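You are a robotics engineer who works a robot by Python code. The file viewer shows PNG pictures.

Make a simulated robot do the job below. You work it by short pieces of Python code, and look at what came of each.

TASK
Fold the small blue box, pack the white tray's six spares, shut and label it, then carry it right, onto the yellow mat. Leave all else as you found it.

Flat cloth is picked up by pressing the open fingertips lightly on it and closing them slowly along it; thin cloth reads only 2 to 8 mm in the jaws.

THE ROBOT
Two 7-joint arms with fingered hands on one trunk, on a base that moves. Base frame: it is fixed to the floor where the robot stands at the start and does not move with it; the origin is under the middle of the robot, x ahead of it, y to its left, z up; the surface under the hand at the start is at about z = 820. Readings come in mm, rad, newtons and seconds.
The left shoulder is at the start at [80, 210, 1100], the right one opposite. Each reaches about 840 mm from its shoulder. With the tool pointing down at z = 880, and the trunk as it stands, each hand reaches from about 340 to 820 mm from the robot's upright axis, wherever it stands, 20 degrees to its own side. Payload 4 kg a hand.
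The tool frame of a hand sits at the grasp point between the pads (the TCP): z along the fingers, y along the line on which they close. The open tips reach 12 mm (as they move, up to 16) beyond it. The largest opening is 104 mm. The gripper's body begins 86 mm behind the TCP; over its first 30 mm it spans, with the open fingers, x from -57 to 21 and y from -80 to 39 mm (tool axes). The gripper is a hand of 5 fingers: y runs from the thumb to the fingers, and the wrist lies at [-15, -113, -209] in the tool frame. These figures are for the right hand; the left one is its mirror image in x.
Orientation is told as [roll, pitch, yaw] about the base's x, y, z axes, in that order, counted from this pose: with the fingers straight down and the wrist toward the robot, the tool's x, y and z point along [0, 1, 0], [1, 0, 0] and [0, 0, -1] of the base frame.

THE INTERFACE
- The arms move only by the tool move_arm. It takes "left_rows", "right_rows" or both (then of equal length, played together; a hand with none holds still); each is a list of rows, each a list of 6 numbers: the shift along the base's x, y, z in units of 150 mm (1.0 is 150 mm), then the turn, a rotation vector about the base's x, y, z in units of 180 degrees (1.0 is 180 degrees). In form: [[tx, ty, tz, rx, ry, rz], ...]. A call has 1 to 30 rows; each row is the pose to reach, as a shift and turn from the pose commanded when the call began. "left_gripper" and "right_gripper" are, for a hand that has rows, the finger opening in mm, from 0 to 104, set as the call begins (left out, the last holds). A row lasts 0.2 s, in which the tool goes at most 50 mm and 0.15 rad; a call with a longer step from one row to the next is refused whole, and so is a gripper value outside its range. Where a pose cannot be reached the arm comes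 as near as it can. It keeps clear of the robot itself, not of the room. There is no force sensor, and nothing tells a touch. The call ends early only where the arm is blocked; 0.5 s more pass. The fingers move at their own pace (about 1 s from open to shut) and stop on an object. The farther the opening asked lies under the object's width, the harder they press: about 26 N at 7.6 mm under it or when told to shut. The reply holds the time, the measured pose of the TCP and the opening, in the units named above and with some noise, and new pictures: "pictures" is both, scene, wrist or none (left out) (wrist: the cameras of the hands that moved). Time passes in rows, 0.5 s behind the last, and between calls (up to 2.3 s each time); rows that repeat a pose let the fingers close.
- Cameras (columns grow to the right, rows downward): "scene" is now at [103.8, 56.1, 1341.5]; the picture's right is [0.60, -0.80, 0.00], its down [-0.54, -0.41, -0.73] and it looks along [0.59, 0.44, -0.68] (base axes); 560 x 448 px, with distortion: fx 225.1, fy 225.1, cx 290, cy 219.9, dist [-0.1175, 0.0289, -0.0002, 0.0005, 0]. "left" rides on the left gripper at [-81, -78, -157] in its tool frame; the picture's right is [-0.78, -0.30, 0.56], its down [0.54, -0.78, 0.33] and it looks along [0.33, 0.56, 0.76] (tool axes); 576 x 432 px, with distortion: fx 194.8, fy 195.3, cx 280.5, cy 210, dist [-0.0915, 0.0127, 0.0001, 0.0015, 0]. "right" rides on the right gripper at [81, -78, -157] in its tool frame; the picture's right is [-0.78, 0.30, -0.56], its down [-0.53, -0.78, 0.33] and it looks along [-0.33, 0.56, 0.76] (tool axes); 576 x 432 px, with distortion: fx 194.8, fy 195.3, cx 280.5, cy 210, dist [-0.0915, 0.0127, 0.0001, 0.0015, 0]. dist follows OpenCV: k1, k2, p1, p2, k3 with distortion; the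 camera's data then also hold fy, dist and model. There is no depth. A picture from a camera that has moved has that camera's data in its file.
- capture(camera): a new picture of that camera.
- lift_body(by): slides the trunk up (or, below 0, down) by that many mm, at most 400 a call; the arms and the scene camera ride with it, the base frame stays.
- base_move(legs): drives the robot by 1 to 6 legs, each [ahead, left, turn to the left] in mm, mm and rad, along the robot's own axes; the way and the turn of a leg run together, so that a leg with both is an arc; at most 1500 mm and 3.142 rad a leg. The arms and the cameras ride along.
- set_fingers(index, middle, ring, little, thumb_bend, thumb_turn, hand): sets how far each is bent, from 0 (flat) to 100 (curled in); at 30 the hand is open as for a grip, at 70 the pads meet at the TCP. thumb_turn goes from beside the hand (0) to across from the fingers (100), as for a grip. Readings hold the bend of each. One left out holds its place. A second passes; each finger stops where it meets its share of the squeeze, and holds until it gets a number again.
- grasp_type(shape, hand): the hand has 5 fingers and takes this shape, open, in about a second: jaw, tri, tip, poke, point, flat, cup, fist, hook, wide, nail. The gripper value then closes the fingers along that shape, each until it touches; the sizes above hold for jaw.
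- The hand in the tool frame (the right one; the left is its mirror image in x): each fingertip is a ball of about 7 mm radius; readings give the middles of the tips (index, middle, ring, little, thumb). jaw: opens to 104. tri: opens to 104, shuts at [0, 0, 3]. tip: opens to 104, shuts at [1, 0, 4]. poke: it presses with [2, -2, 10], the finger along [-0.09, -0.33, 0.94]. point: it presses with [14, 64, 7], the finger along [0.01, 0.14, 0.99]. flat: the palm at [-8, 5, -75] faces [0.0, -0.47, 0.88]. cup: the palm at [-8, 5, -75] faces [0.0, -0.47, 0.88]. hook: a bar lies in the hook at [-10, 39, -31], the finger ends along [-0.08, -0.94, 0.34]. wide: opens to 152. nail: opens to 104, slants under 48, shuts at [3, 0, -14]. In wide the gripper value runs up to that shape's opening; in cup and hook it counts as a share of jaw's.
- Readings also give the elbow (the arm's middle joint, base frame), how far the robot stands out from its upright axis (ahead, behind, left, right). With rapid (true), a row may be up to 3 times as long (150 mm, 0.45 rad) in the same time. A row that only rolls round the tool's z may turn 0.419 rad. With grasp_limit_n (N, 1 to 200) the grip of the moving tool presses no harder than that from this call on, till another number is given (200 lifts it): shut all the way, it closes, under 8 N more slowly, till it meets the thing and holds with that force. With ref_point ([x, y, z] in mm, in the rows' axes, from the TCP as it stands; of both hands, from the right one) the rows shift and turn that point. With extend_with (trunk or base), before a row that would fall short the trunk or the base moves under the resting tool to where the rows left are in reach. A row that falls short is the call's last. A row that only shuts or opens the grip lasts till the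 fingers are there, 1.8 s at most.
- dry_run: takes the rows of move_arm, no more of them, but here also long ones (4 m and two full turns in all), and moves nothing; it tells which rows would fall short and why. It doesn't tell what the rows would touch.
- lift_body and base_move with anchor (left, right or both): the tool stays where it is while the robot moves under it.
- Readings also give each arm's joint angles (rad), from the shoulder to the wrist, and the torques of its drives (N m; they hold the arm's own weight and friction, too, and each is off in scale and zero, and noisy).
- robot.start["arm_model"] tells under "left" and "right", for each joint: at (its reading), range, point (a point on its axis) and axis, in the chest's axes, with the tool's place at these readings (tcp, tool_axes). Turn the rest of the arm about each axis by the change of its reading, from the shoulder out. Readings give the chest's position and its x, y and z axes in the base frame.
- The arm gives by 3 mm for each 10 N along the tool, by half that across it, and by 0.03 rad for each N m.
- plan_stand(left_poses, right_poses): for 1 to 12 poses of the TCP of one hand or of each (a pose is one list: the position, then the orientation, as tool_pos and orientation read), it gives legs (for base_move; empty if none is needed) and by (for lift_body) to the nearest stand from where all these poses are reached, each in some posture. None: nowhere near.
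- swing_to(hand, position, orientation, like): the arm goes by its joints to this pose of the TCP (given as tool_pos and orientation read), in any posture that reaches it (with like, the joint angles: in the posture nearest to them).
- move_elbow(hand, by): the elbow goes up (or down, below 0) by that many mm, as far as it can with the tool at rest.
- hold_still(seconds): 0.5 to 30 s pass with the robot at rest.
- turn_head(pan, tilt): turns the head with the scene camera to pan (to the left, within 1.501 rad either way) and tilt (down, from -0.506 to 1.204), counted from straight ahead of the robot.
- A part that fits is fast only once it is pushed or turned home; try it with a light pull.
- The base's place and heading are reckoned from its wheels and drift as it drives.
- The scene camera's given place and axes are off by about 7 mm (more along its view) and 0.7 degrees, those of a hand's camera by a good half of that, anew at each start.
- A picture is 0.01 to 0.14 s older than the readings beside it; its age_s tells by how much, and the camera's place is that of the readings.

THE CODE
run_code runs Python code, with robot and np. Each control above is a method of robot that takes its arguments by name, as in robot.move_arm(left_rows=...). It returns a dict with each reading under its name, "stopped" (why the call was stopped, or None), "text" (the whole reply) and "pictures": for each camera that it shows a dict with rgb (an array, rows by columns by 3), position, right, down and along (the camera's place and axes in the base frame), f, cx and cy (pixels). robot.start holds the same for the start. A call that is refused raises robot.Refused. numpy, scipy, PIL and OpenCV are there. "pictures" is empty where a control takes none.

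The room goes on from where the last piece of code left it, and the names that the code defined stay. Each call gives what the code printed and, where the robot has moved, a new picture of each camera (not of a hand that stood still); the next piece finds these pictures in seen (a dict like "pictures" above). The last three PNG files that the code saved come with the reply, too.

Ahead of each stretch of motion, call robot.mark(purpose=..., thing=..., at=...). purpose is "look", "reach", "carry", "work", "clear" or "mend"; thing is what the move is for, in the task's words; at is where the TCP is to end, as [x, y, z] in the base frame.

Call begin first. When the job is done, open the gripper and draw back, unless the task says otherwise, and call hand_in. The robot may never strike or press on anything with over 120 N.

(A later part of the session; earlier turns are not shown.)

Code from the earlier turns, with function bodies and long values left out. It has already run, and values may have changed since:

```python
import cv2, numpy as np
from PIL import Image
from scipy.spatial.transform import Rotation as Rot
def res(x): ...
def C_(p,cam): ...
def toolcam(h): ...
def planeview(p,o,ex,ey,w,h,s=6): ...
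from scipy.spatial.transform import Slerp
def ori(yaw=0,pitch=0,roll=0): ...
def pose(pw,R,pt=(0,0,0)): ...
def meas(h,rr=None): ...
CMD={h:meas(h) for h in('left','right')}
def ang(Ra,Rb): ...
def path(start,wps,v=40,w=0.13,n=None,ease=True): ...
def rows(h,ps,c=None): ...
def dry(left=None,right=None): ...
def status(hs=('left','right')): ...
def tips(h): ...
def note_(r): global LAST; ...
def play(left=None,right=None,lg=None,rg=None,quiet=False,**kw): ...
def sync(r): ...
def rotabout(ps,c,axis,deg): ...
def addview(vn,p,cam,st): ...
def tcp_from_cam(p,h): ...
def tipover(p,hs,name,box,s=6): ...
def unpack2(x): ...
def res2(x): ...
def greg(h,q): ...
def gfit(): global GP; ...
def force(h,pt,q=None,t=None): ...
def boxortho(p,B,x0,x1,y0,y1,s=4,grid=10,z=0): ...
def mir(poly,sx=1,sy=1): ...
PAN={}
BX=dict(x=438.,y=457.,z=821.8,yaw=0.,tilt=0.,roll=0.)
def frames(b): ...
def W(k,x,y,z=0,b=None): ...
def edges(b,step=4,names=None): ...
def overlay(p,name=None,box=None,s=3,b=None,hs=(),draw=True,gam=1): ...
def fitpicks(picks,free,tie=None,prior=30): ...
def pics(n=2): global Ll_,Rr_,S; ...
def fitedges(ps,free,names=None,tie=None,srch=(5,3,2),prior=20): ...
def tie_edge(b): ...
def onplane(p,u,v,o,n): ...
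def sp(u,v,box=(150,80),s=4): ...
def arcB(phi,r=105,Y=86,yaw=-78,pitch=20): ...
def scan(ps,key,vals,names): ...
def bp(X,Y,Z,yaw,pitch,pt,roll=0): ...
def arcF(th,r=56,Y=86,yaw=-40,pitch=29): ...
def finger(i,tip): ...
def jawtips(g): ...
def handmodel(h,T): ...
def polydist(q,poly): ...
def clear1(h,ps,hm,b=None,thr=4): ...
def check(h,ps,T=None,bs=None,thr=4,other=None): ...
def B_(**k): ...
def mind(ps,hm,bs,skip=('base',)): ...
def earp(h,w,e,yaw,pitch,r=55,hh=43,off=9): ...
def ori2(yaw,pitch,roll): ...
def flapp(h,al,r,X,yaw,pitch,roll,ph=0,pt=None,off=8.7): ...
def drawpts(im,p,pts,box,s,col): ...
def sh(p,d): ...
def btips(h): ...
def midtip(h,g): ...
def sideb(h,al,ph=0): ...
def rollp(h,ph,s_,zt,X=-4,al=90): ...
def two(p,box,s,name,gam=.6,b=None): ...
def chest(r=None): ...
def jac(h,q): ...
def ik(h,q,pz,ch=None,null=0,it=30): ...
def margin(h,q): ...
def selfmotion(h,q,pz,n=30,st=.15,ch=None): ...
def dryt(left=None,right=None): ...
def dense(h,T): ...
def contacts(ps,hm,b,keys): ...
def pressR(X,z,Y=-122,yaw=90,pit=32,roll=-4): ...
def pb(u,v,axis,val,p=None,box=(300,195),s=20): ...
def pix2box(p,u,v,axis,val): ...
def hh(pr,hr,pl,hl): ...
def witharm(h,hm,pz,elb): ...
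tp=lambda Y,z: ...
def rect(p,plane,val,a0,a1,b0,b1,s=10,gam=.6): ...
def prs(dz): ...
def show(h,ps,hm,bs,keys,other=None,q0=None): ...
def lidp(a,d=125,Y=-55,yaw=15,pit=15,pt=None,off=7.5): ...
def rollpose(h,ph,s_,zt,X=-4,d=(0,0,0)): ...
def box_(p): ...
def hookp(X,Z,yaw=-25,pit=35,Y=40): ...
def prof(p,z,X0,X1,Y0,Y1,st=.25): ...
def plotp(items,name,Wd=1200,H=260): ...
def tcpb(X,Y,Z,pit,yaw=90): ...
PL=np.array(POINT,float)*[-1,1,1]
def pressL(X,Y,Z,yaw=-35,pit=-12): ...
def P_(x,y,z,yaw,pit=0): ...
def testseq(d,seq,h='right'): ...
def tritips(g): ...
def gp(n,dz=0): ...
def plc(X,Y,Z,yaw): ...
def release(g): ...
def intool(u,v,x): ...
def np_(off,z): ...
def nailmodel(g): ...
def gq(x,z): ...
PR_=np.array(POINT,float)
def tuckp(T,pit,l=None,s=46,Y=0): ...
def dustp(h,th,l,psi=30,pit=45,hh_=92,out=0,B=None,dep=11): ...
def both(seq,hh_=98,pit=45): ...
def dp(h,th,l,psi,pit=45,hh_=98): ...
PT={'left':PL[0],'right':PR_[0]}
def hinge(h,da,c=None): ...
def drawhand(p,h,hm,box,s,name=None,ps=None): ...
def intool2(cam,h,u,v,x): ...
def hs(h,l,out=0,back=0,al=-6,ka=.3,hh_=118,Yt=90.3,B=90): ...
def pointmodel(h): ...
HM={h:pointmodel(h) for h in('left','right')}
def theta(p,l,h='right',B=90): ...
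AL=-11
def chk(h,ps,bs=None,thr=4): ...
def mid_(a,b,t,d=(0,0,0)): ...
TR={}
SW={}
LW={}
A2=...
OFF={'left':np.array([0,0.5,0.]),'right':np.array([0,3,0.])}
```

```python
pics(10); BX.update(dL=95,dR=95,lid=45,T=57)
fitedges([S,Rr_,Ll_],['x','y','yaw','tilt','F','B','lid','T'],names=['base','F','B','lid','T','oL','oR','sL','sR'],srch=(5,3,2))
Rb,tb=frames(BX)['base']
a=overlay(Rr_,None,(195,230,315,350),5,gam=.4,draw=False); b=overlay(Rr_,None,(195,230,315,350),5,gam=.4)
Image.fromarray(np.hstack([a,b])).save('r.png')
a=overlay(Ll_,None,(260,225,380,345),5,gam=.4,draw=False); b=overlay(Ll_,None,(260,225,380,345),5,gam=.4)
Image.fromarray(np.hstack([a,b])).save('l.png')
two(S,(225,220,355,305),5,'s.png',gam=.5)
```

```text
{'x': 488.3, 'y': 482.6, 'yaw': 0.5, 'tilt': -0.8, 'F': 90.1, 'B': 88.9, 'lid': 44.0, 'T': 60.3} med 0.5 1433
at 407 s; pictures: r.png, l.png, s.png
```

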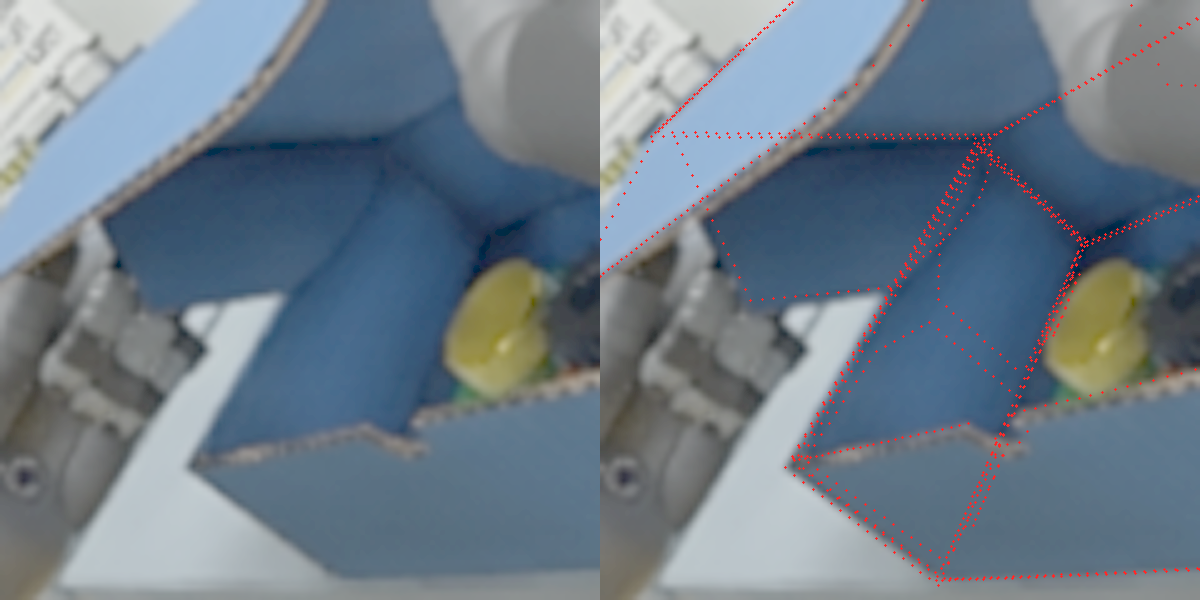

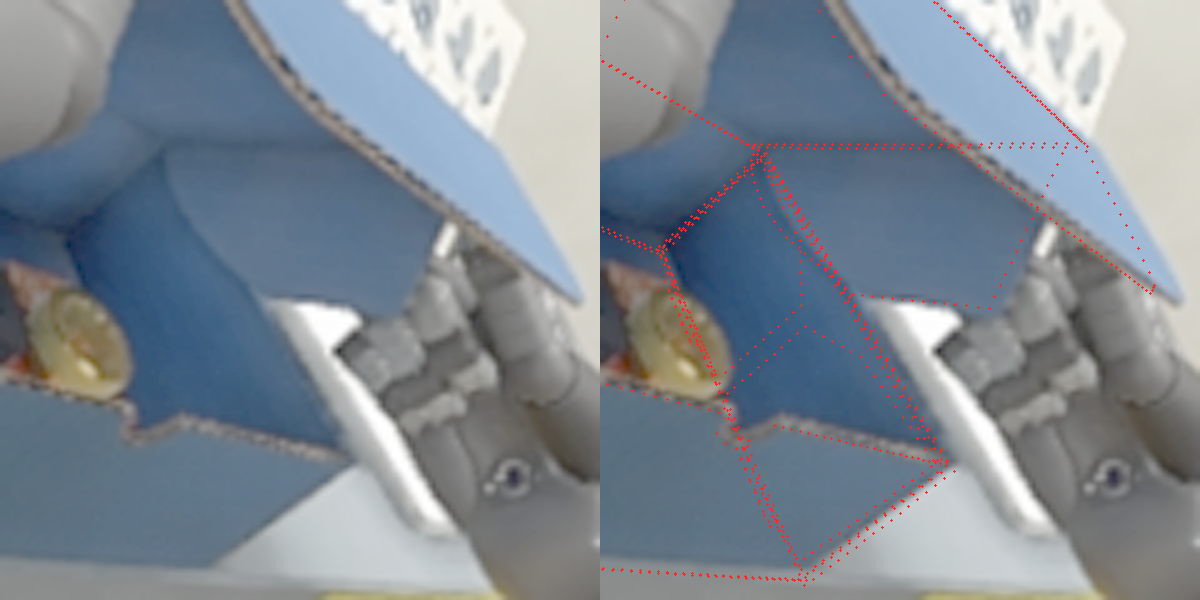

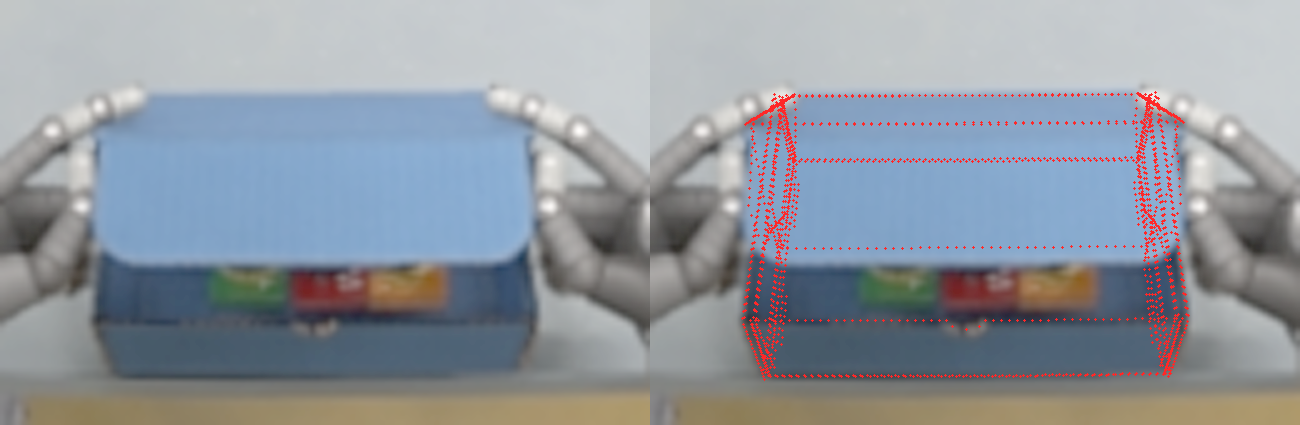

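```python
BX.update(tilt=0,B=90,F=90.5,lid=46.5,T=56,x=489)
fitedges([S,Rr_,Ll_],['x','y','yaw','lid','T'],names=['base','F','lid','T','oL','oR','sL','sR'],srch=(3,2))
Rb,tb=frames(BX)['base']
two(S,(225,220,355,305),5,'s.png',gam=.5)
def topL(l,Y=52,hh_=120,yaw=-62,pit=12,off=0): return pose(W('lid',142.5+hh_,Y,-9-off,B_(lid=l)),ori(BX['yaw']+yaw,pit),PT['left'])
def Rup(al=-11,pit=0,s=-1):
    a=np.radians(al); y=np.array([np.cos(a),-s*np.sin(a),0]); z=np.array([-np.sin(a),-s*np.cos(a),0])
    return Rb@Rot.from_rotvec([0,-np.radians(pit),0]).as_matrix()@np.array([np.cross(y,z),y,z]).T
def tkR(l,T,s=44,Y=-15,off=0,pit=-5): return pose(W('T',288+s,Y,-9-off,B_(lid=l,T=T)),Rup(-14,pit),PT['right'])
for l,T in((46,56),(52,76),(59,93),(63,107),(66,107),(69,105),(73,100)):
    b=B_(lid=l,T=T,dL=90,dR=90); a=topL(l); c_=tkR(l,T)
    print(l,T,'tip',box_(W('T',349,0,-2,b))[[0,2]],'finger',box_(c_[0]+c_[1]@PT['right'])[[0,2]],{k:v[:2] for k,v in contacts(c_,HM['right'],b,['T','F']).items()},{k:v[:2] for k,v in contacts(a,HM['left'],b,['lid','T','sL']).items()},hh(c_,HM['right'],a,HM['left'])[2])
print(contacts(topL(90),HM['left'],B_(lid=90,T=90),['lid','T','sL','F']))
```

```text
{'x': 489.1, 'y': 482.1, 'yaw': 0.3, 'lid': 45.0, 'T': 59.3} med 0.48 1193
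46 56 tip [-90.2 156.6] finger [-75.1 166.9] {'T': ('idxM', -0.2), 'F': ('litP', 76.3)} {'lid': ('thD', -1.5), 'T': ('thD', -1.6), 'sL': ('midP', 94.5)} 82.5
52 76 tip [-89. 120.] finger [-80. 136.] {'T': ('idxTIP', 0.6), 'F': ('idxM', 60.5)} {'lid': ('idxTIP', -0.2), 'T': ('thD', 0.7), 'sL': ('midP', 85.6)} 79.8
59 93 tip [-79.9  88.7] finger [-78.1 107. ] {'T': ('idxTIP', 0.5), 'F': ('idxM', 31.7)} {'lid': ('idxTIP', -0.1), 'T': ('thD', 3.7), 'sL': ('midP', 74.0)} 76.5
63 107 tip [-66.9  73.4] finger [-70.9  91.3] {'T': ('idxTIP', 0.4), 'F': ('idxM', 15.0)} {'lid': ('idxTIP', -0.1), 'T': ('thD', 5.5), 'sL': ('midP', 67.0)} 73.4
66 107 tip [-67.  66.] finger [-71.9  83.7] {'T': ('idxTIP', 0.4), 'F': ('idxM', 7.6)} {'lid': ('idxTIP', -0.0), 'T': ('thIP', 6.8), 'sL': ('midP', 61.5)} 73.4
69 105 tip [-68.9  58.8] finger [-74.1  76.4] {'T': ('idxTIP', 0.4), 'F': ('idxM', 1.4)} {'lid': ('idxTIP', -0.0), 'T': ('thIP', 8.0), 'sL': ('midP', 55.8)} 73.9
73 100 tip [-73.3  49.3] finger [-78.1  67. ] {'T': ('idxTIP', 0.4), 'F': ('idxTIP', -3.2)} {'lid': ('idxTIP', 0.0), 'T': ('thIP', 9.8), 'sL': ('midP', 48.1)} 75.0
{'lid': ('idxTIP', 0.2, [-46.0, 52.0, 75.0]), 'T': ('thIP', 17.5, [-78.0, 105.0, 94.0]), 'sL': ('midP', 13.4, [-48.0, 108.0, 90.0]), 'F': ('thIP', 16.7, [-78.0, 105.0, 94.0])}
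at 407 s; pictures: s.png
```

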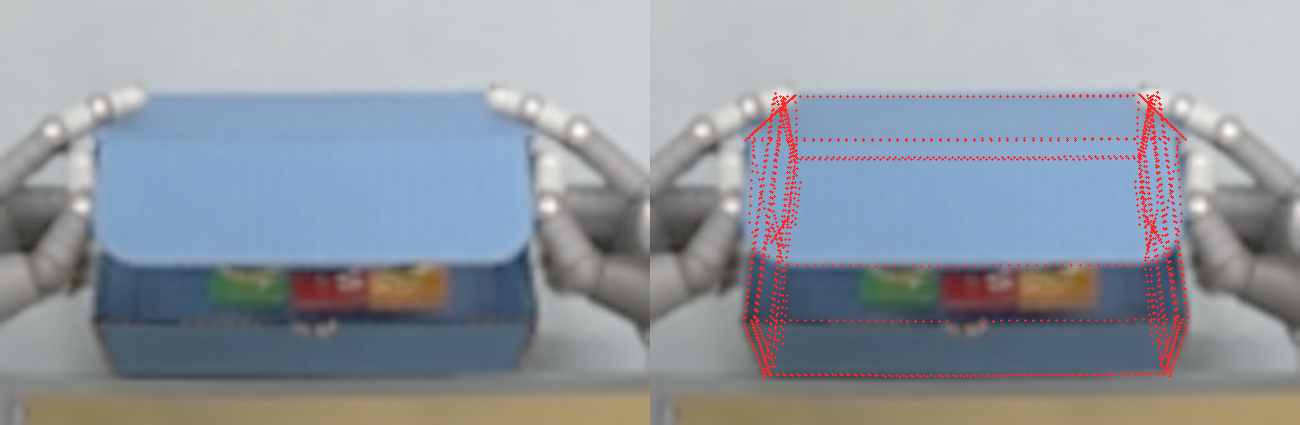

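```python
BX.update(dL=89,dR=89)
def topL(l,Y=55,hh_=120,yaw=-72,pit=12,off=0): return pose(W('lid',142.5+hh_,Y,-9-off,B_(lid=l)),ori(BX['yaw']+yaw,pit),PT['left'])
def tkR(l,T,s=40,Y=-10,off=0,pit=-5): return pose(W('T',288+s,Y,-9-off,B_(lid=l,T=T)),Rup(-14,pit),PT['right'])
def tipof(h,p): return p[0]+p[1]@PT[h]
def blend(h,a,b,t,tt,d=(0,0,0)):
    R=Slerp([0,1],Rot.from_matrix([a[1],b[1]]))(t).as_matrix(); return pose(tipof(h,a)*(1-tt)+tipof(h,b)*tt+Rb@np.array(d,float),R,PT[h])
a=CMD['left']; b=topL(45)
print(np.degrees(ang(a[1],b[1])))
N=15; u_=np.arange(1,N+1)/N; e_=.7*u_+.3*(u_*u_*(3-2*u_))
pl=[blend('left',a,b,t,t**2,np.array([2,4,2])*np.sin(np.pi*t)) for t in e_]
for i,p in enumerate(pl):
    o=contacts(p,HM['left'],BX,['lid','T','dL','sL']); print(i,{k:v[:2] for k,v in o.items() if v[1]<6})
c=CMD['right']; e=tkR(45,59,off=6)
def tp(X,Y,Z,pit): return pose(W('base',X,Y,Z),Rup(-13,pit),PT['right'])
pr=path(c,[tp(3,-103,166,12),tp(-30,-106,184,6),tp(-72,-92,184,0),tp(-76,-45,180,-4),e],n=N)
chk('right',pr,thr=5)
st=[(52,76),(58,92),(62,108)]
pl2=[topL(l) for l,T in st]; pr2=[tkR(l,T) for l,T in st]
print(dryt(left=pl+pl2+[topL(72),topL(90)],right=pr+pr2))
print(min(hh(x,HM['right'],y,HM['left'])[2] for x,y in zip(pr,pl)))
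```

```text
103.12166020919166
0 {'lid': ('idxD', 3.1), 'dL': ('midP', -0.2)}
1 {'lid': ('idxD', 4.4), 'dL': ('idxD', 4.4)}
2 {'lid': ('idxTIP', 5.0), 'dL': ('idxD', 5.7)}
3 {'lid': ('idxTIP', 5.3)}
4 {'lid': ('idxTIP', 5.6)}
5 {'lid': ('idxTIP', 5.7)}
6 {'lid': ('idxTIP', 5.6)}
7 {'lid': ('idxTIP', 5.3)}
8 {'lid': ('idxTIP', 4.8), 'dL': ('thTIP', 5.4)}
9 {'lid': ('thTIP', 2.3), 'dL': ('thTIP', 2.3)}
10 {'lid': ('thTIP', -0.3), 'T': ('thTIP', 4.7), 'dL': ('thTIP', -0.3)}
11 {'lid': ('thTIP', -0.8), 'T': ('thTIP', 1.8), 'dL': ('thTIP', -0.6)}
12 {'lid': ('thD', -1.6), 'T': ('thTIP', 1.3), 'dL': ('thD', -0.1)}
13 {'lid': ('thD', -2.7), 'T': ('thD', -0.9), 'dL': ('thD', 0.2)}
14 {'lid': ('thD', -0.9), 'T': ('thD', -0.9), 'dL': ('thD', 3.2)}
r 0 {'dR': ('midP', -2.6)}
r 1 {'dR': ('midP', 3.3)}
every row is in reach
80.1
at 407 s; pictures: scene
```

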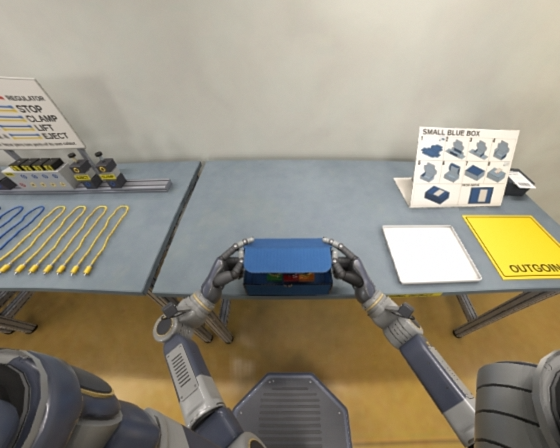

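```python
pics(2)
overlay(S,'s.png',(120,120,460,400),3,hs=('left','right'))
overlay(Rr_,'r.png',None,2,hs=('left','right'))
overlay(Ll_,'l.png',None,2,hs=('left','right'))
print({k:(v[0],v[1],v[2]) for k,v in PAN.items()})
print(PAN['T'][3],PAN['lid'][3],PAN['dL'][3])
print(PT)
```

```text
{'base': (None, None, None), 'F': ('base', (-74.3, 0), (0, 1)), 'B': ('base', (74.3, 0), (0, -1)), 'lid': ('B', (142.5, 0), (0, -1)), 'T': ('lid', (288, 0), (0, -1)), 'eFL': ('F', (0, 112.5), (1, 0)), 'eBL': ('B', (0, 112.5), (1, 0)), 'oL': ('base', (0, 115.5), (1, 0)), 'sL': ('oL', (0, 184), (1, 0)), 'iL': ('sL', (0, 191), (1, 0)), 'dL': ('lid', (0, 104.5), (1, 0)), 'eFR': ('F', (0, -112.5), (-1, 0)), 'eBR': ('B', (0, -112.5), (-1, 0)), 'oR': ('base', (0, -115.5), (-1, 0)), 'sR': ('oR', (0, -184), (-1, 0)), 'iR': ('sR', (0, -191), (-1, 0)), 'dR': ('lid', (0, -104.5), (-1, 0))}
[(288, 100.5), (329, 99.5), (343, 94), (349, 80), (349, -80), (343, -94), (329, -99.5), (288, -100.5)] [(142.5, 104.5), (288, 104.5), (288, -104.5), (142.5, -104.5)] [(144, 104.5), (147, 118), (157, 132), (172, 144), (207, 163.5), (260, 163.5), (281, 104.5)]
{'left': array([-13.5,  63.3,  -0.2]), 'right': array([13.5, 63.3, -0.2])}
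at 407 s; pictures: s.png, r.png, l.png
```

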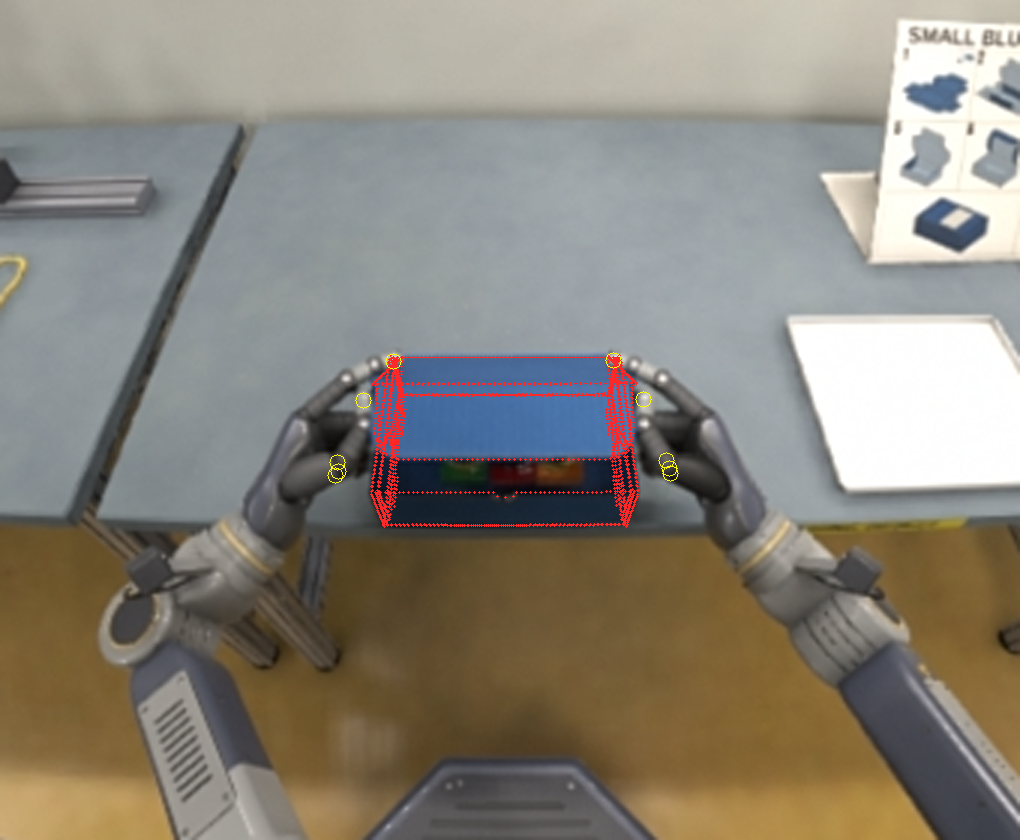

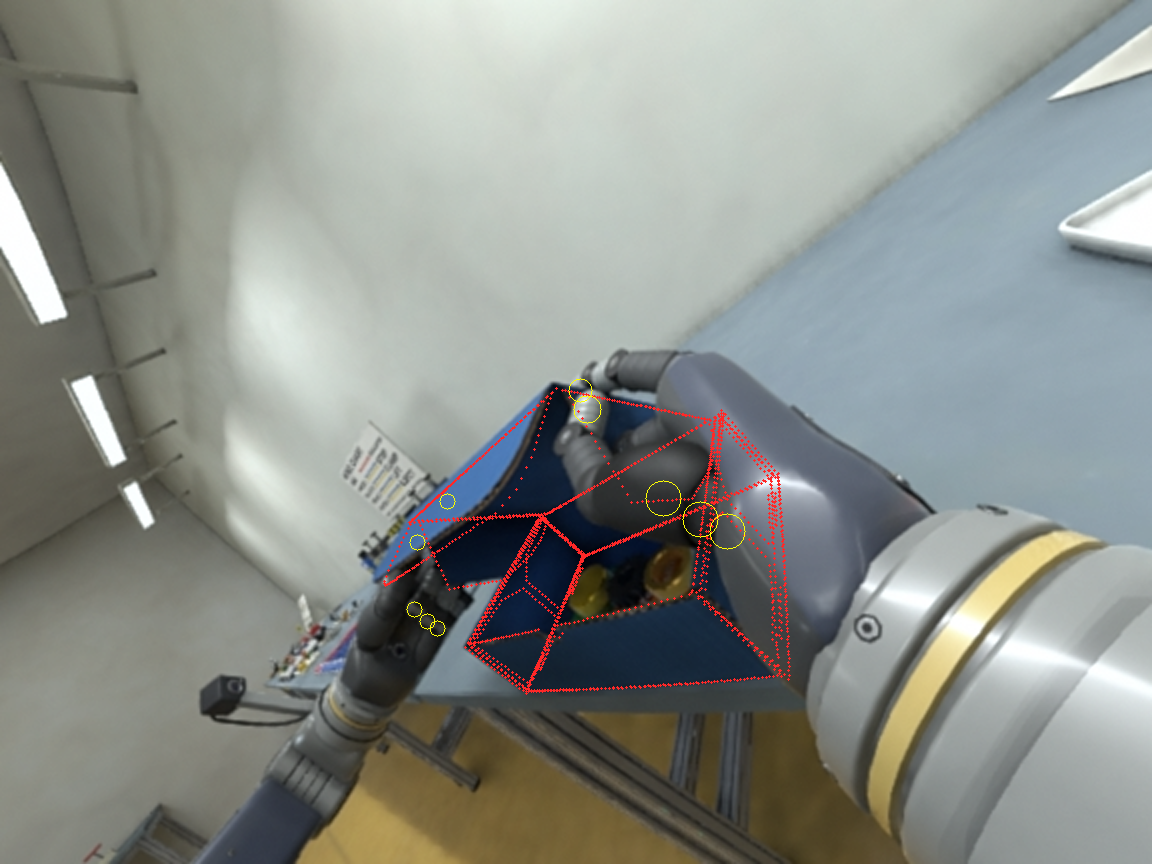

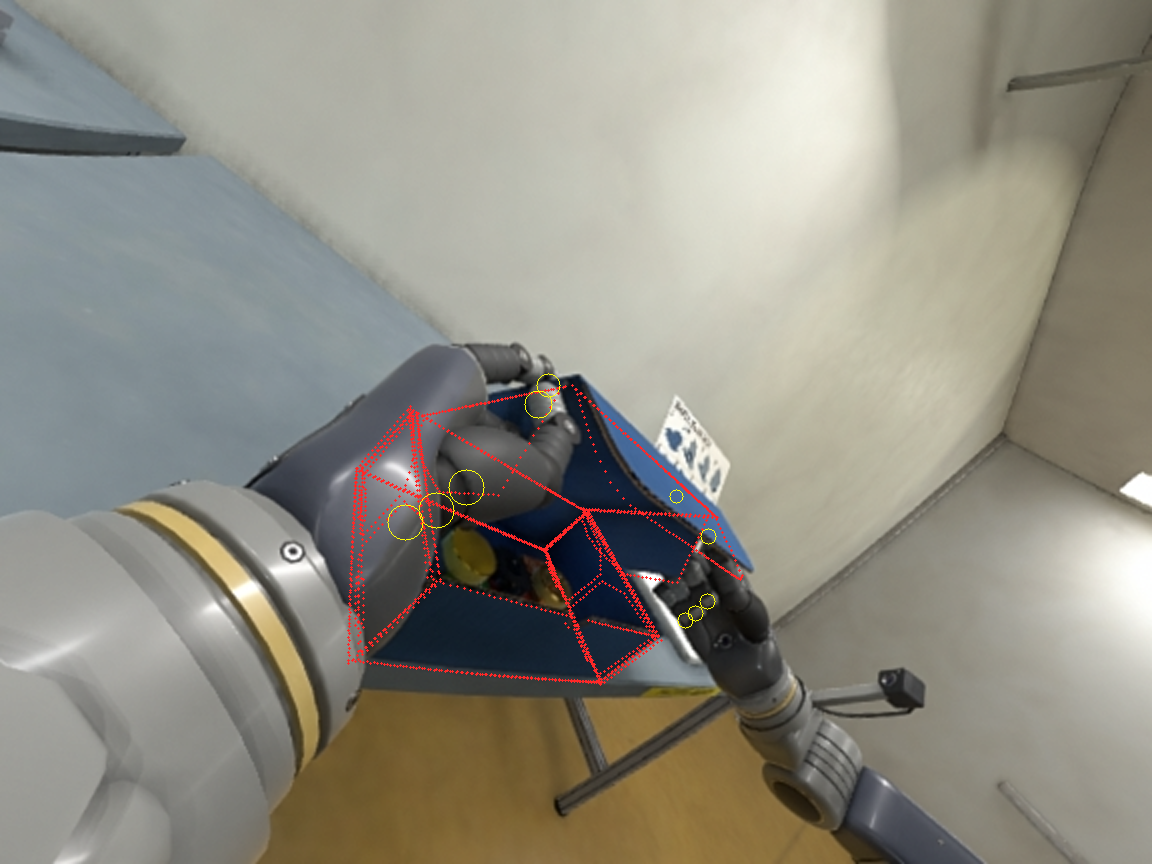

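```python
BX0=dict(BX)
overlay(Rr_,'r.png',(170,160,400,360),5,draw=False,gam=.7)
overlay(Ll_,'l.png',(170,160,400,360),5,draw=False,gam=.7)
overlay(S,'s.png',(220,220,360,310),8,draw=False,gam=.7)
chk('left',pl); chk('right',pr)
for h,ps in(('left',pl),('right',pr)):
    for p in ps: print(h[0],((tipof(h,p)-tb)@Rb).round(0),end=' ')
    print()
```

```text
l 0 {'lid': ('idxD', 3.1), 'dL': ('midP', -0.2)}
l 9 {'lid': ('thTIP', 2.3), 'dL': ('thTIP', 2.3)}
l 10 {'lid': ('thTIP', -0.3), 'dL': ('thTIP', -0.3)}
l 11 {'lid': ('thTIP', -0.8), 'T': ('thTIP', 1.8), 'dL': ('thTIP', -0.6)}
l 12 {'lid': ('thD', -1.6), 'T': ('thTIP', 1.3), 'dL': ('thD', -0.1)}
l 13 {'lid': ('thD', -2.7), 'T': ('thD', -0.9), 'dL': ('thD', 0.2)}
l 14 {'lid': ('thD', -0.9), 'T': ('thD', -0.9), 'dL': ('thD', 3.2)}
r 0 {'dR': ('midP', -2.6)}
r 1 {'dR': ('midP', 3.3)}
l [  3.  94. 156.] l [  3.  95. 156.] l [  4.  95. 156.] l [  4.  94. 157.] l [  4.  93. 157.] l [  3.  92. 158.] l [  3.  89. 158.] l [  3.  86. 158.] l [  2.  83. 158.] l [  1.  79. 158.] l [ -0.  74. 158.] l [ -1.  69. 158.] l [ -3.  64. 158.] l [ -4.  59. 158.] l [ -5.  55. 158.] 
r [  3. -97. 161.] r [   3. -103.  167.] r [  -2. -105.  173.] r [ -14. -106.  180.] r [ -28. -106.  184.] r [ -42. -105.  185.] r [ -59. -100.  185.] r [-70. -94. 185.] r [-74. -86. 183.] r [-75. -71. 182.] r [-76. -55. 181.] r [-76. -41. 180.] r [-75. -30. 178.] r [-73. -19. 176.] r [-71. -10. 174.]
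at 407 s; pictures: r.png, l.png, s.png
```

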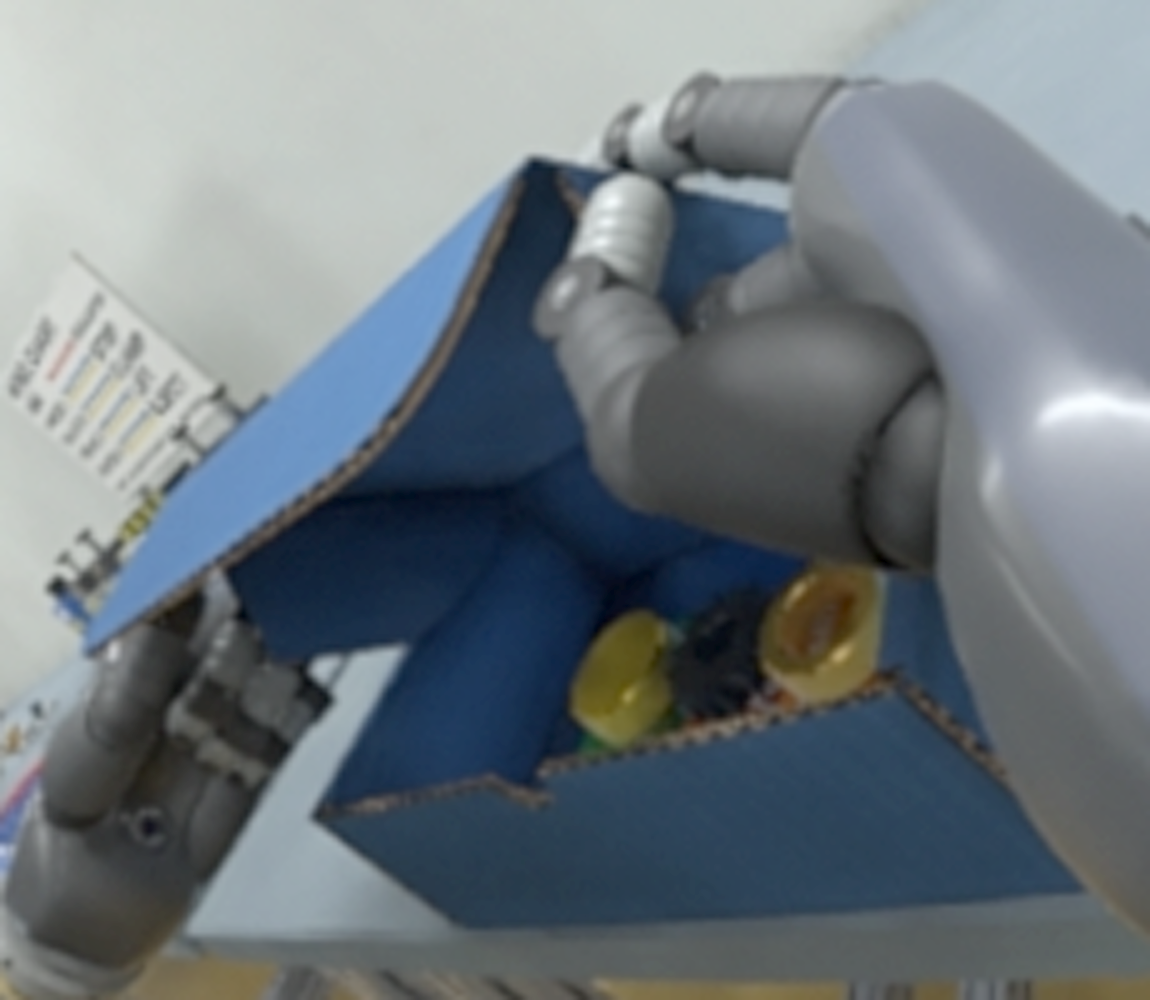

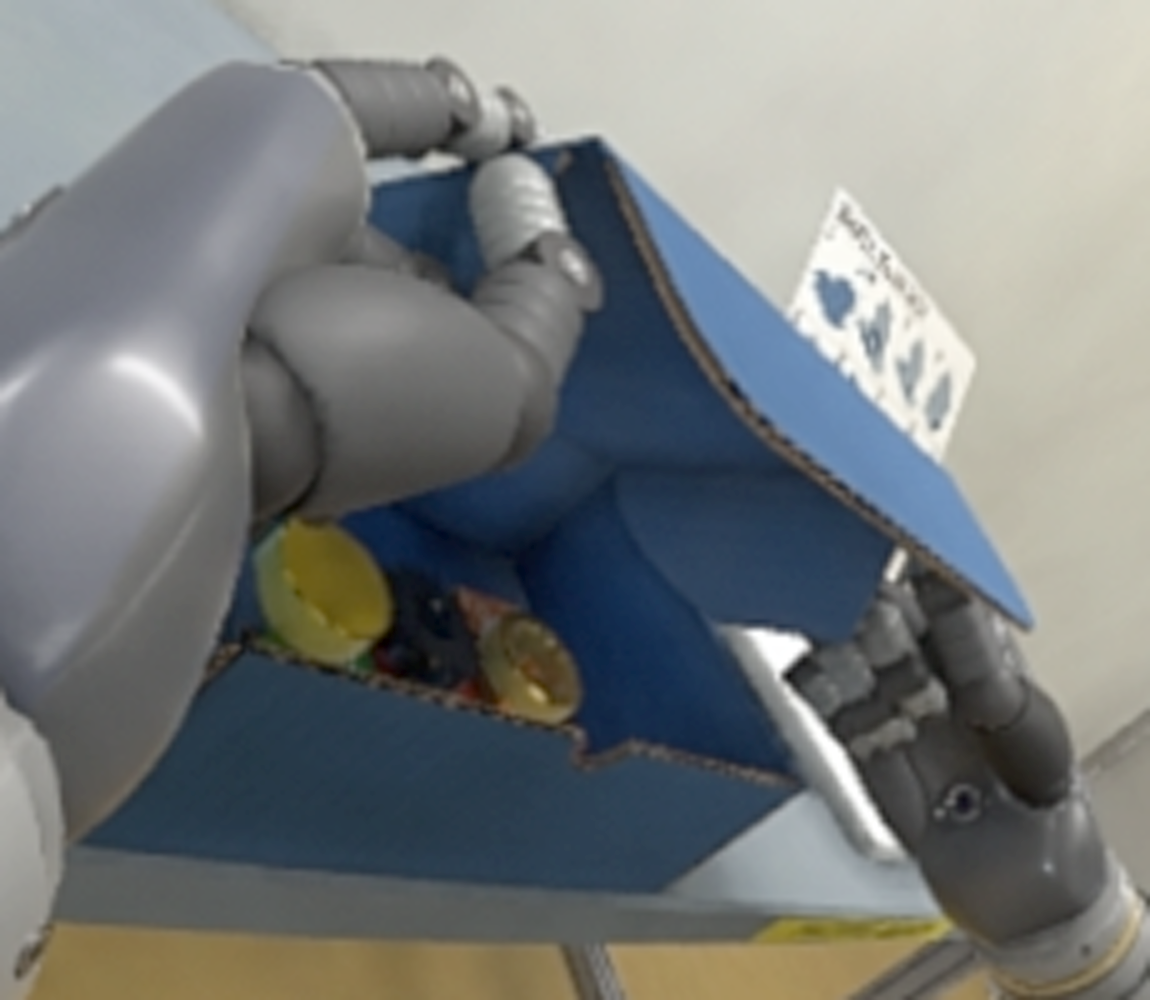

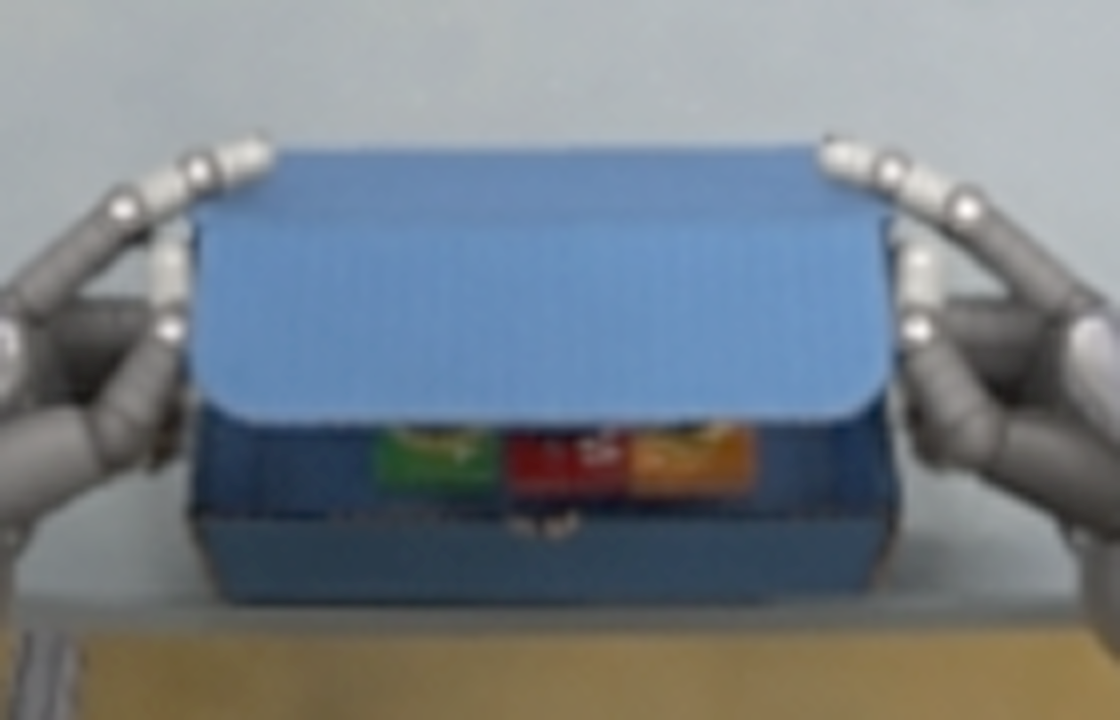

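```python
for T0,l0 in((52,44),(50,45),(55,43)):
    BX.update(T=T0,lid=l0); fitedges([Rr_,Ll_],['lid','T'],names=['T'],srch=(3,2,1.5))
overlay(Rr_,'r.png',(170,160,400,360),4,gam=.7)
overlay(Ll_,'l.png',(170,160,400,360),4,gam=.7)
overlay(S,'s.png',(220,220,360,310),8,gam=.7)
print(np.round(np.c_[HM['left'][1],HM['left'][2]],0).tolist(), HM['left'][0])
```

```text
{'lid': 42.5, 'T': 57.5} med 0.53 160
{'lid': 42.7, 'T': 58.0} med 0.48 160
{'lid': 42.0, 'T': 59.5} med 0.47 156
[[-7.0, 25.0, -72.0, 10.0], [-8.0, 35.0, -62.0, 10.0], [-9.0, 46.0, -52.0, 9.0], [-10.0, 56.0, -42.0, 8.0], [-10.0, 56.0, -42.0, 8.0], [-11.0, 60.0, -31.0, 8.0], [-12.0, 64.0, -19.0, 8.0], [-13.0, 63.0, -10.0, 7.0], [-14.0, 63.0, -0.0, 7.0], [11.0, 25.0, -73.0, 10.0], [11.0, 22.0, -57.0, 10.0], [11.0, 19.0, -41.0, 9.0], [11.0, 17.0, -26.0, 8.0], [11.0, 17.0, -26.0, 8.0], [11.0, 4.0, -31.0, 8.0], [11.0, -8.0, -36.0, 8.0], [10.0, -8.0, -46.0, 7.0], [10.0, -7.0, -57.0, 7.0], [27.0, 21.0, -73.0, 10.0], [27.0, 17.0, -59.0, 10.0], [26.0, 12.0, -45.0, 9.0], [26.0, 8.0, -31.0, 8.0], [26.0, 8.0, -31.0, 8.0], [26.0, -3.0, -37.0, 8.0], [25.0, -13.0, -44.0, 8.0], [25.0, -11.0, -53.0, 7.0], [25.0, -9.0, -62.0, 7.0], [42.0, 13.0, -69.0, 10.0], [41.0, 7.0, -59.0, 10.0], [40.0, 1.0, -49.0, 9.0], [40.0, -6.0, -39.0, 8.0], [40.0, -6.0, -39.0, 8.0], [39.0, -12.0, -46.0, 8.0], [38.0, -18.0, -54.0, 8.0], [38.0, -14.0, -60.0, 7.0], [38.0, -9.0, -67.0, 7.0], [1.0, -42.0, -117.0, 18.0], [-1.0, -28.0, -107.0, 17.0], [-3.0, -14.0, -98.0, 16.0], [-6.0, 0.0, -88.0, 16.0], [-8.0, 14.0, -78.0, 15.0], [11.0, -42.0, -117.0, 18.0], [11.0, -28.0, -107.0, 17.0], [10.0, -14.0, -98.0, 16.0], [10.0, 0.0, -88.0, 16.0], [9.0, 14.0, -78.0, 15.0], [22.0, -42.0, -117.0, 18.0], [23.0, -28.0, -107.0, 17.0], [24.0, -14.0, -98.0, 16.0], [25.0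, 0.0, -88.0, 16.0], [26.0, 14.0, -78.0, 15.0], [32.0, -42.0, -117.0, 18.0], [35.0, -30.0, -107.0, 17.0], [37.0, -18.0, -98.0, 16.0], [40.0, -6.0, -88.0, 16.0], [43.0, 6.0, -78.0, 15.0], [15.0, -53.0, -129.0, 30.0], [15.0, -68.0, -149.0, 34.0], [15.0, -83.0, -169.0, 38.0], [35.0, -113.0, -209.0, 50.0], [-5.0, -113.0, -209.0, 50.0], [-86.0, -86.0, -168.0, 24.0], [-45.0, -85.0, -168.0, 10.0], [-18.0, 31.0, -28.0, 8.0], [-18.0, 19.0, -29.0, 8.0], [-17.0, 7.0, -31.0, 9.0], [-16.0, -5.0, -42.0, 10.0], [-15.0, -17.0, -54.0, 12.0], [-10.0, -23.0, -76.0, 17.0], [-5.0, -30.0, -95.0, 18.0]] ['idxP', 'idxP', 'idxP', 'idxP', 'idxM', 'idxM', 'idxM', 'idxD', 'idxTIP', 'midP', 'midP', 'midP', 'midP', 'midM', 'midM', 'midM', 'midD', 'midTIP', 'ringP', 'ringP', 'ringP', 'ringP', 'ringM', 'ringM', 'ringM', 'ringD', 'ringTIP', 'litP', 'litP', 'litP', 'litP', 'litM', 'litM', 'litM', 'litD', 'litTIP', 'palm', 'palm', 'palm', 'palm', 'palm', 'palm', 'palm', 'palm', 'palm', 'palm', 'palm', 'palm', 'palm', 'palm', 'palm', 'palm', 'palm', 'palm', 'palm', 'palm', 'cuff', 'cuff', 'cuff', 'wrist', 'wrist', 'cam', 'stalk', 'thTIP', 'thD', 'thIP', 'thP', 'thM', 'thenar', 'thenar']
at 407 s; pictures: r.png, l.png, s.png
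```

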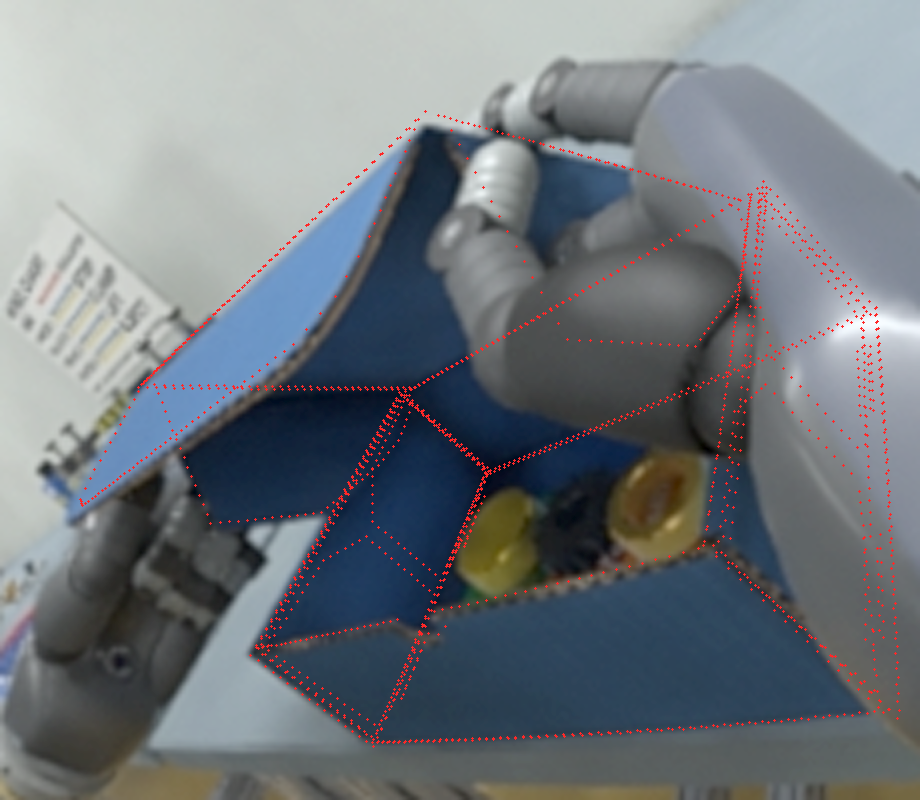

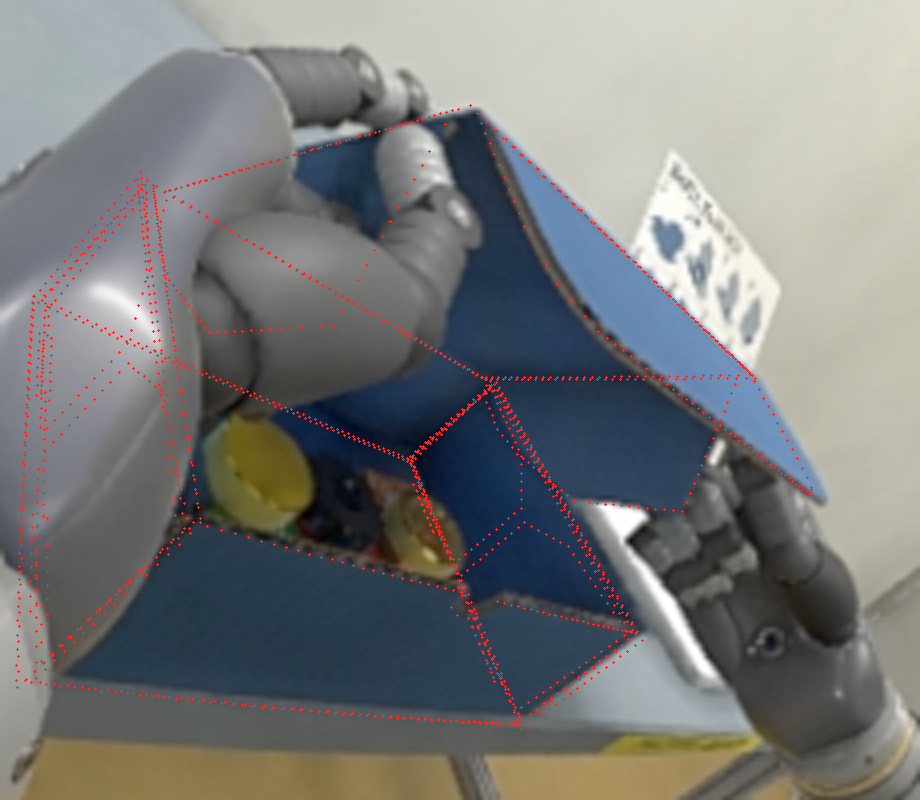

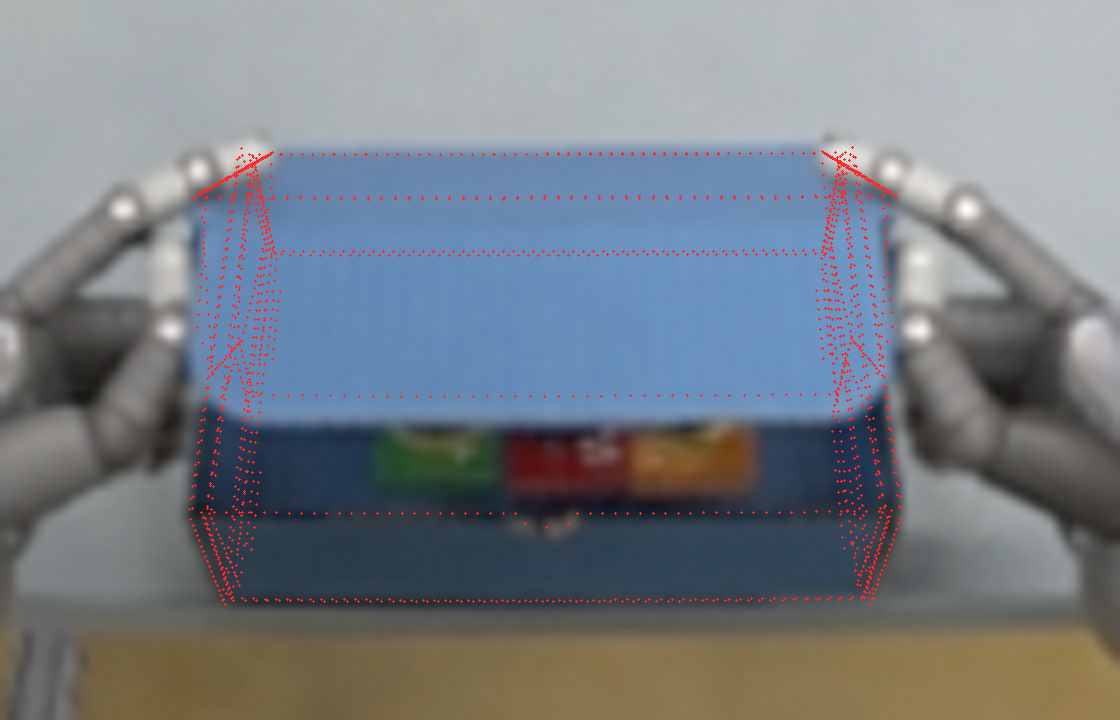

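```python
BX.update(T=54,lid=44.5); fitedges([S,Rr_,Ll_],['lid','T'],names=['T'],srch=(2,1.5))
BX.update(T=55,lid=44.5)
def clr(h,p,b,skip=('idxTIP','idxD')):
    nm,P_,rad=HM[h]; k=[i for i,n in enumerate(nm) if n not in skip]; Wp=P_[k]@p[1].T+p[0]; best=(99,)
    for kk,(R,t) in frames(b).items():
        d=polydist((Wp-t)@R,PAN[kk][3])-rad[k]; j=d.argmin()
        if d[j]<best[0]: best=(round(float(d[j]),1),kk,nm[k[j]])
    return best
for yaw in(-72,-80,-88):
  for pit in(4,12):
    for Y,hh_ in((55,120),(55,128),(70,128)):
        print(yaw,pit,Y,hh_,[clr('left',topL(l,Y,hh_,yaw,pit),B_(lid=l,T=T)) for l,T in((44.5,55),(52,76),(62,108),(90,90))])
```

```text
{'lid': 43.7, 'T': 56.1} med 0.41 195
-72 4 55 120 [(5.2, 'T', 'thD'), (8.4, 'lid', 'thIP'), (13.0, 'lid', 'thIP'), (18.6, 'lid', 'idxM')]
-72 4 55 128 [(9.8, 'T', 'thD'), (12.2, 'T', 'thD'), (15.5, 'lid', 'thD'), (18.6, 'lid', 'idxM')]
-72 4 70 128 [(9.9, 'lid', 'thTIP'), (12.4, 'lid', 'thTIP'), (15.8, 'T', 'thTIP'), (18.6, 'lid', 'idxM')]
-72 12 55 120 [(-1.2, 'lid', 'thD'), (2.3, 'T', 'thD'), (6.1, 'lid', 'thIP'), (13.4, 'iL', 'midP')]
-72 12 55 128 [(3.1, 'lid', 'thD'), (5.5, 'T', 'thD'), (8.8, 'lid', 'thD'), (13.4, 'iL', 'midP')]
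-72 12 70 128 [(4.9, 'lid', 'thTIP'), (7.4, 'lid', 'thTIP'), (10.7, 'lid', 'thTIP'), (15.3, 'sL', 'midP')]
-80 4 55 120 [(8.5, 'T', 'thD'), (11.8, 'lid', 'thD'), (16.0, 'lid', 'thD'), (18.6, 'lid', 'idxM')]
-80 4 55 128 [(10.7, 'lid', 'thD'), (13.2, 'lid', 'thD'), (16.5, 'lid', 'thD'), (18.6, 'lid', 'idxM')]
-80 4 70 128 [(11.2, 'lid', 'thTIP'), (13.7, 'lid', 'thTIP'), (16.8, 'lid', 'idxM'), (18.6, 'lid', 'idxM')]
-80 12 55 120 [(3.4, 'lid', 'thD'), (6.2, 'lid', 'thD'), (9.9, 'lid', 'thD'), (13.4, 'iL', 'midP')]
-80 12 55 128 [(4.3, 'lid', 'thD'), (6.8, 'lid', 'thD'), (10.0, 'lid', 'thD'), (13.4, 'iL', 'midP')]
-80 12 70 128 [(6.5, 'lid', 'thTIP'), (9.0, 'lid', 'thTIP'), (12.2, 'lid', 'thTIP'), (14.7, 'oL', 'midP')]
-88 4 55 120 [(13.0, 'lid', 'thD'), (15.2, 'lid', 'idxM'), (16.8, 'lid', 'idxM'), (18.6, 'lid', 'idxM')]
-88 4 55 128 [(13.5, 'T', 'thTIP'), (15.2, 'lid', 'idxM'), (16.8, 'lid', 'idxM'), (18.6, 'lid', 'idxM')]
-88 4 70 128 [(13.5, 'lid', 'thTIP'), (15.2, 'lid', 'idxM'), (16.8, 'lid', 'idxM'), (18.6, 'lid', 'idxM')]
-88 12 55 120 [(8.2, 'lid', 'thD'), (10.4, 'lid', 'thD'), (13.1, 'dL', 'thD'), (13.6, 'iL', 'midP')]
-88 12 55 128 [(8.2, 'lid', 'thD'), (10.4, 'lid', 'thD'), (13.1, 'lid', 'thD'), (13.6, 'iL', 'midP')]
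-88 12 70 128 [(9.7, 'lid', 'thTIP'), (11.9, 'lid', 'thTIP'), (14.6, 'lid', 'thTIP'), (14.0, 'oL', 'midP')]
at 407 s; pictures: none, as the robot has not moved
```

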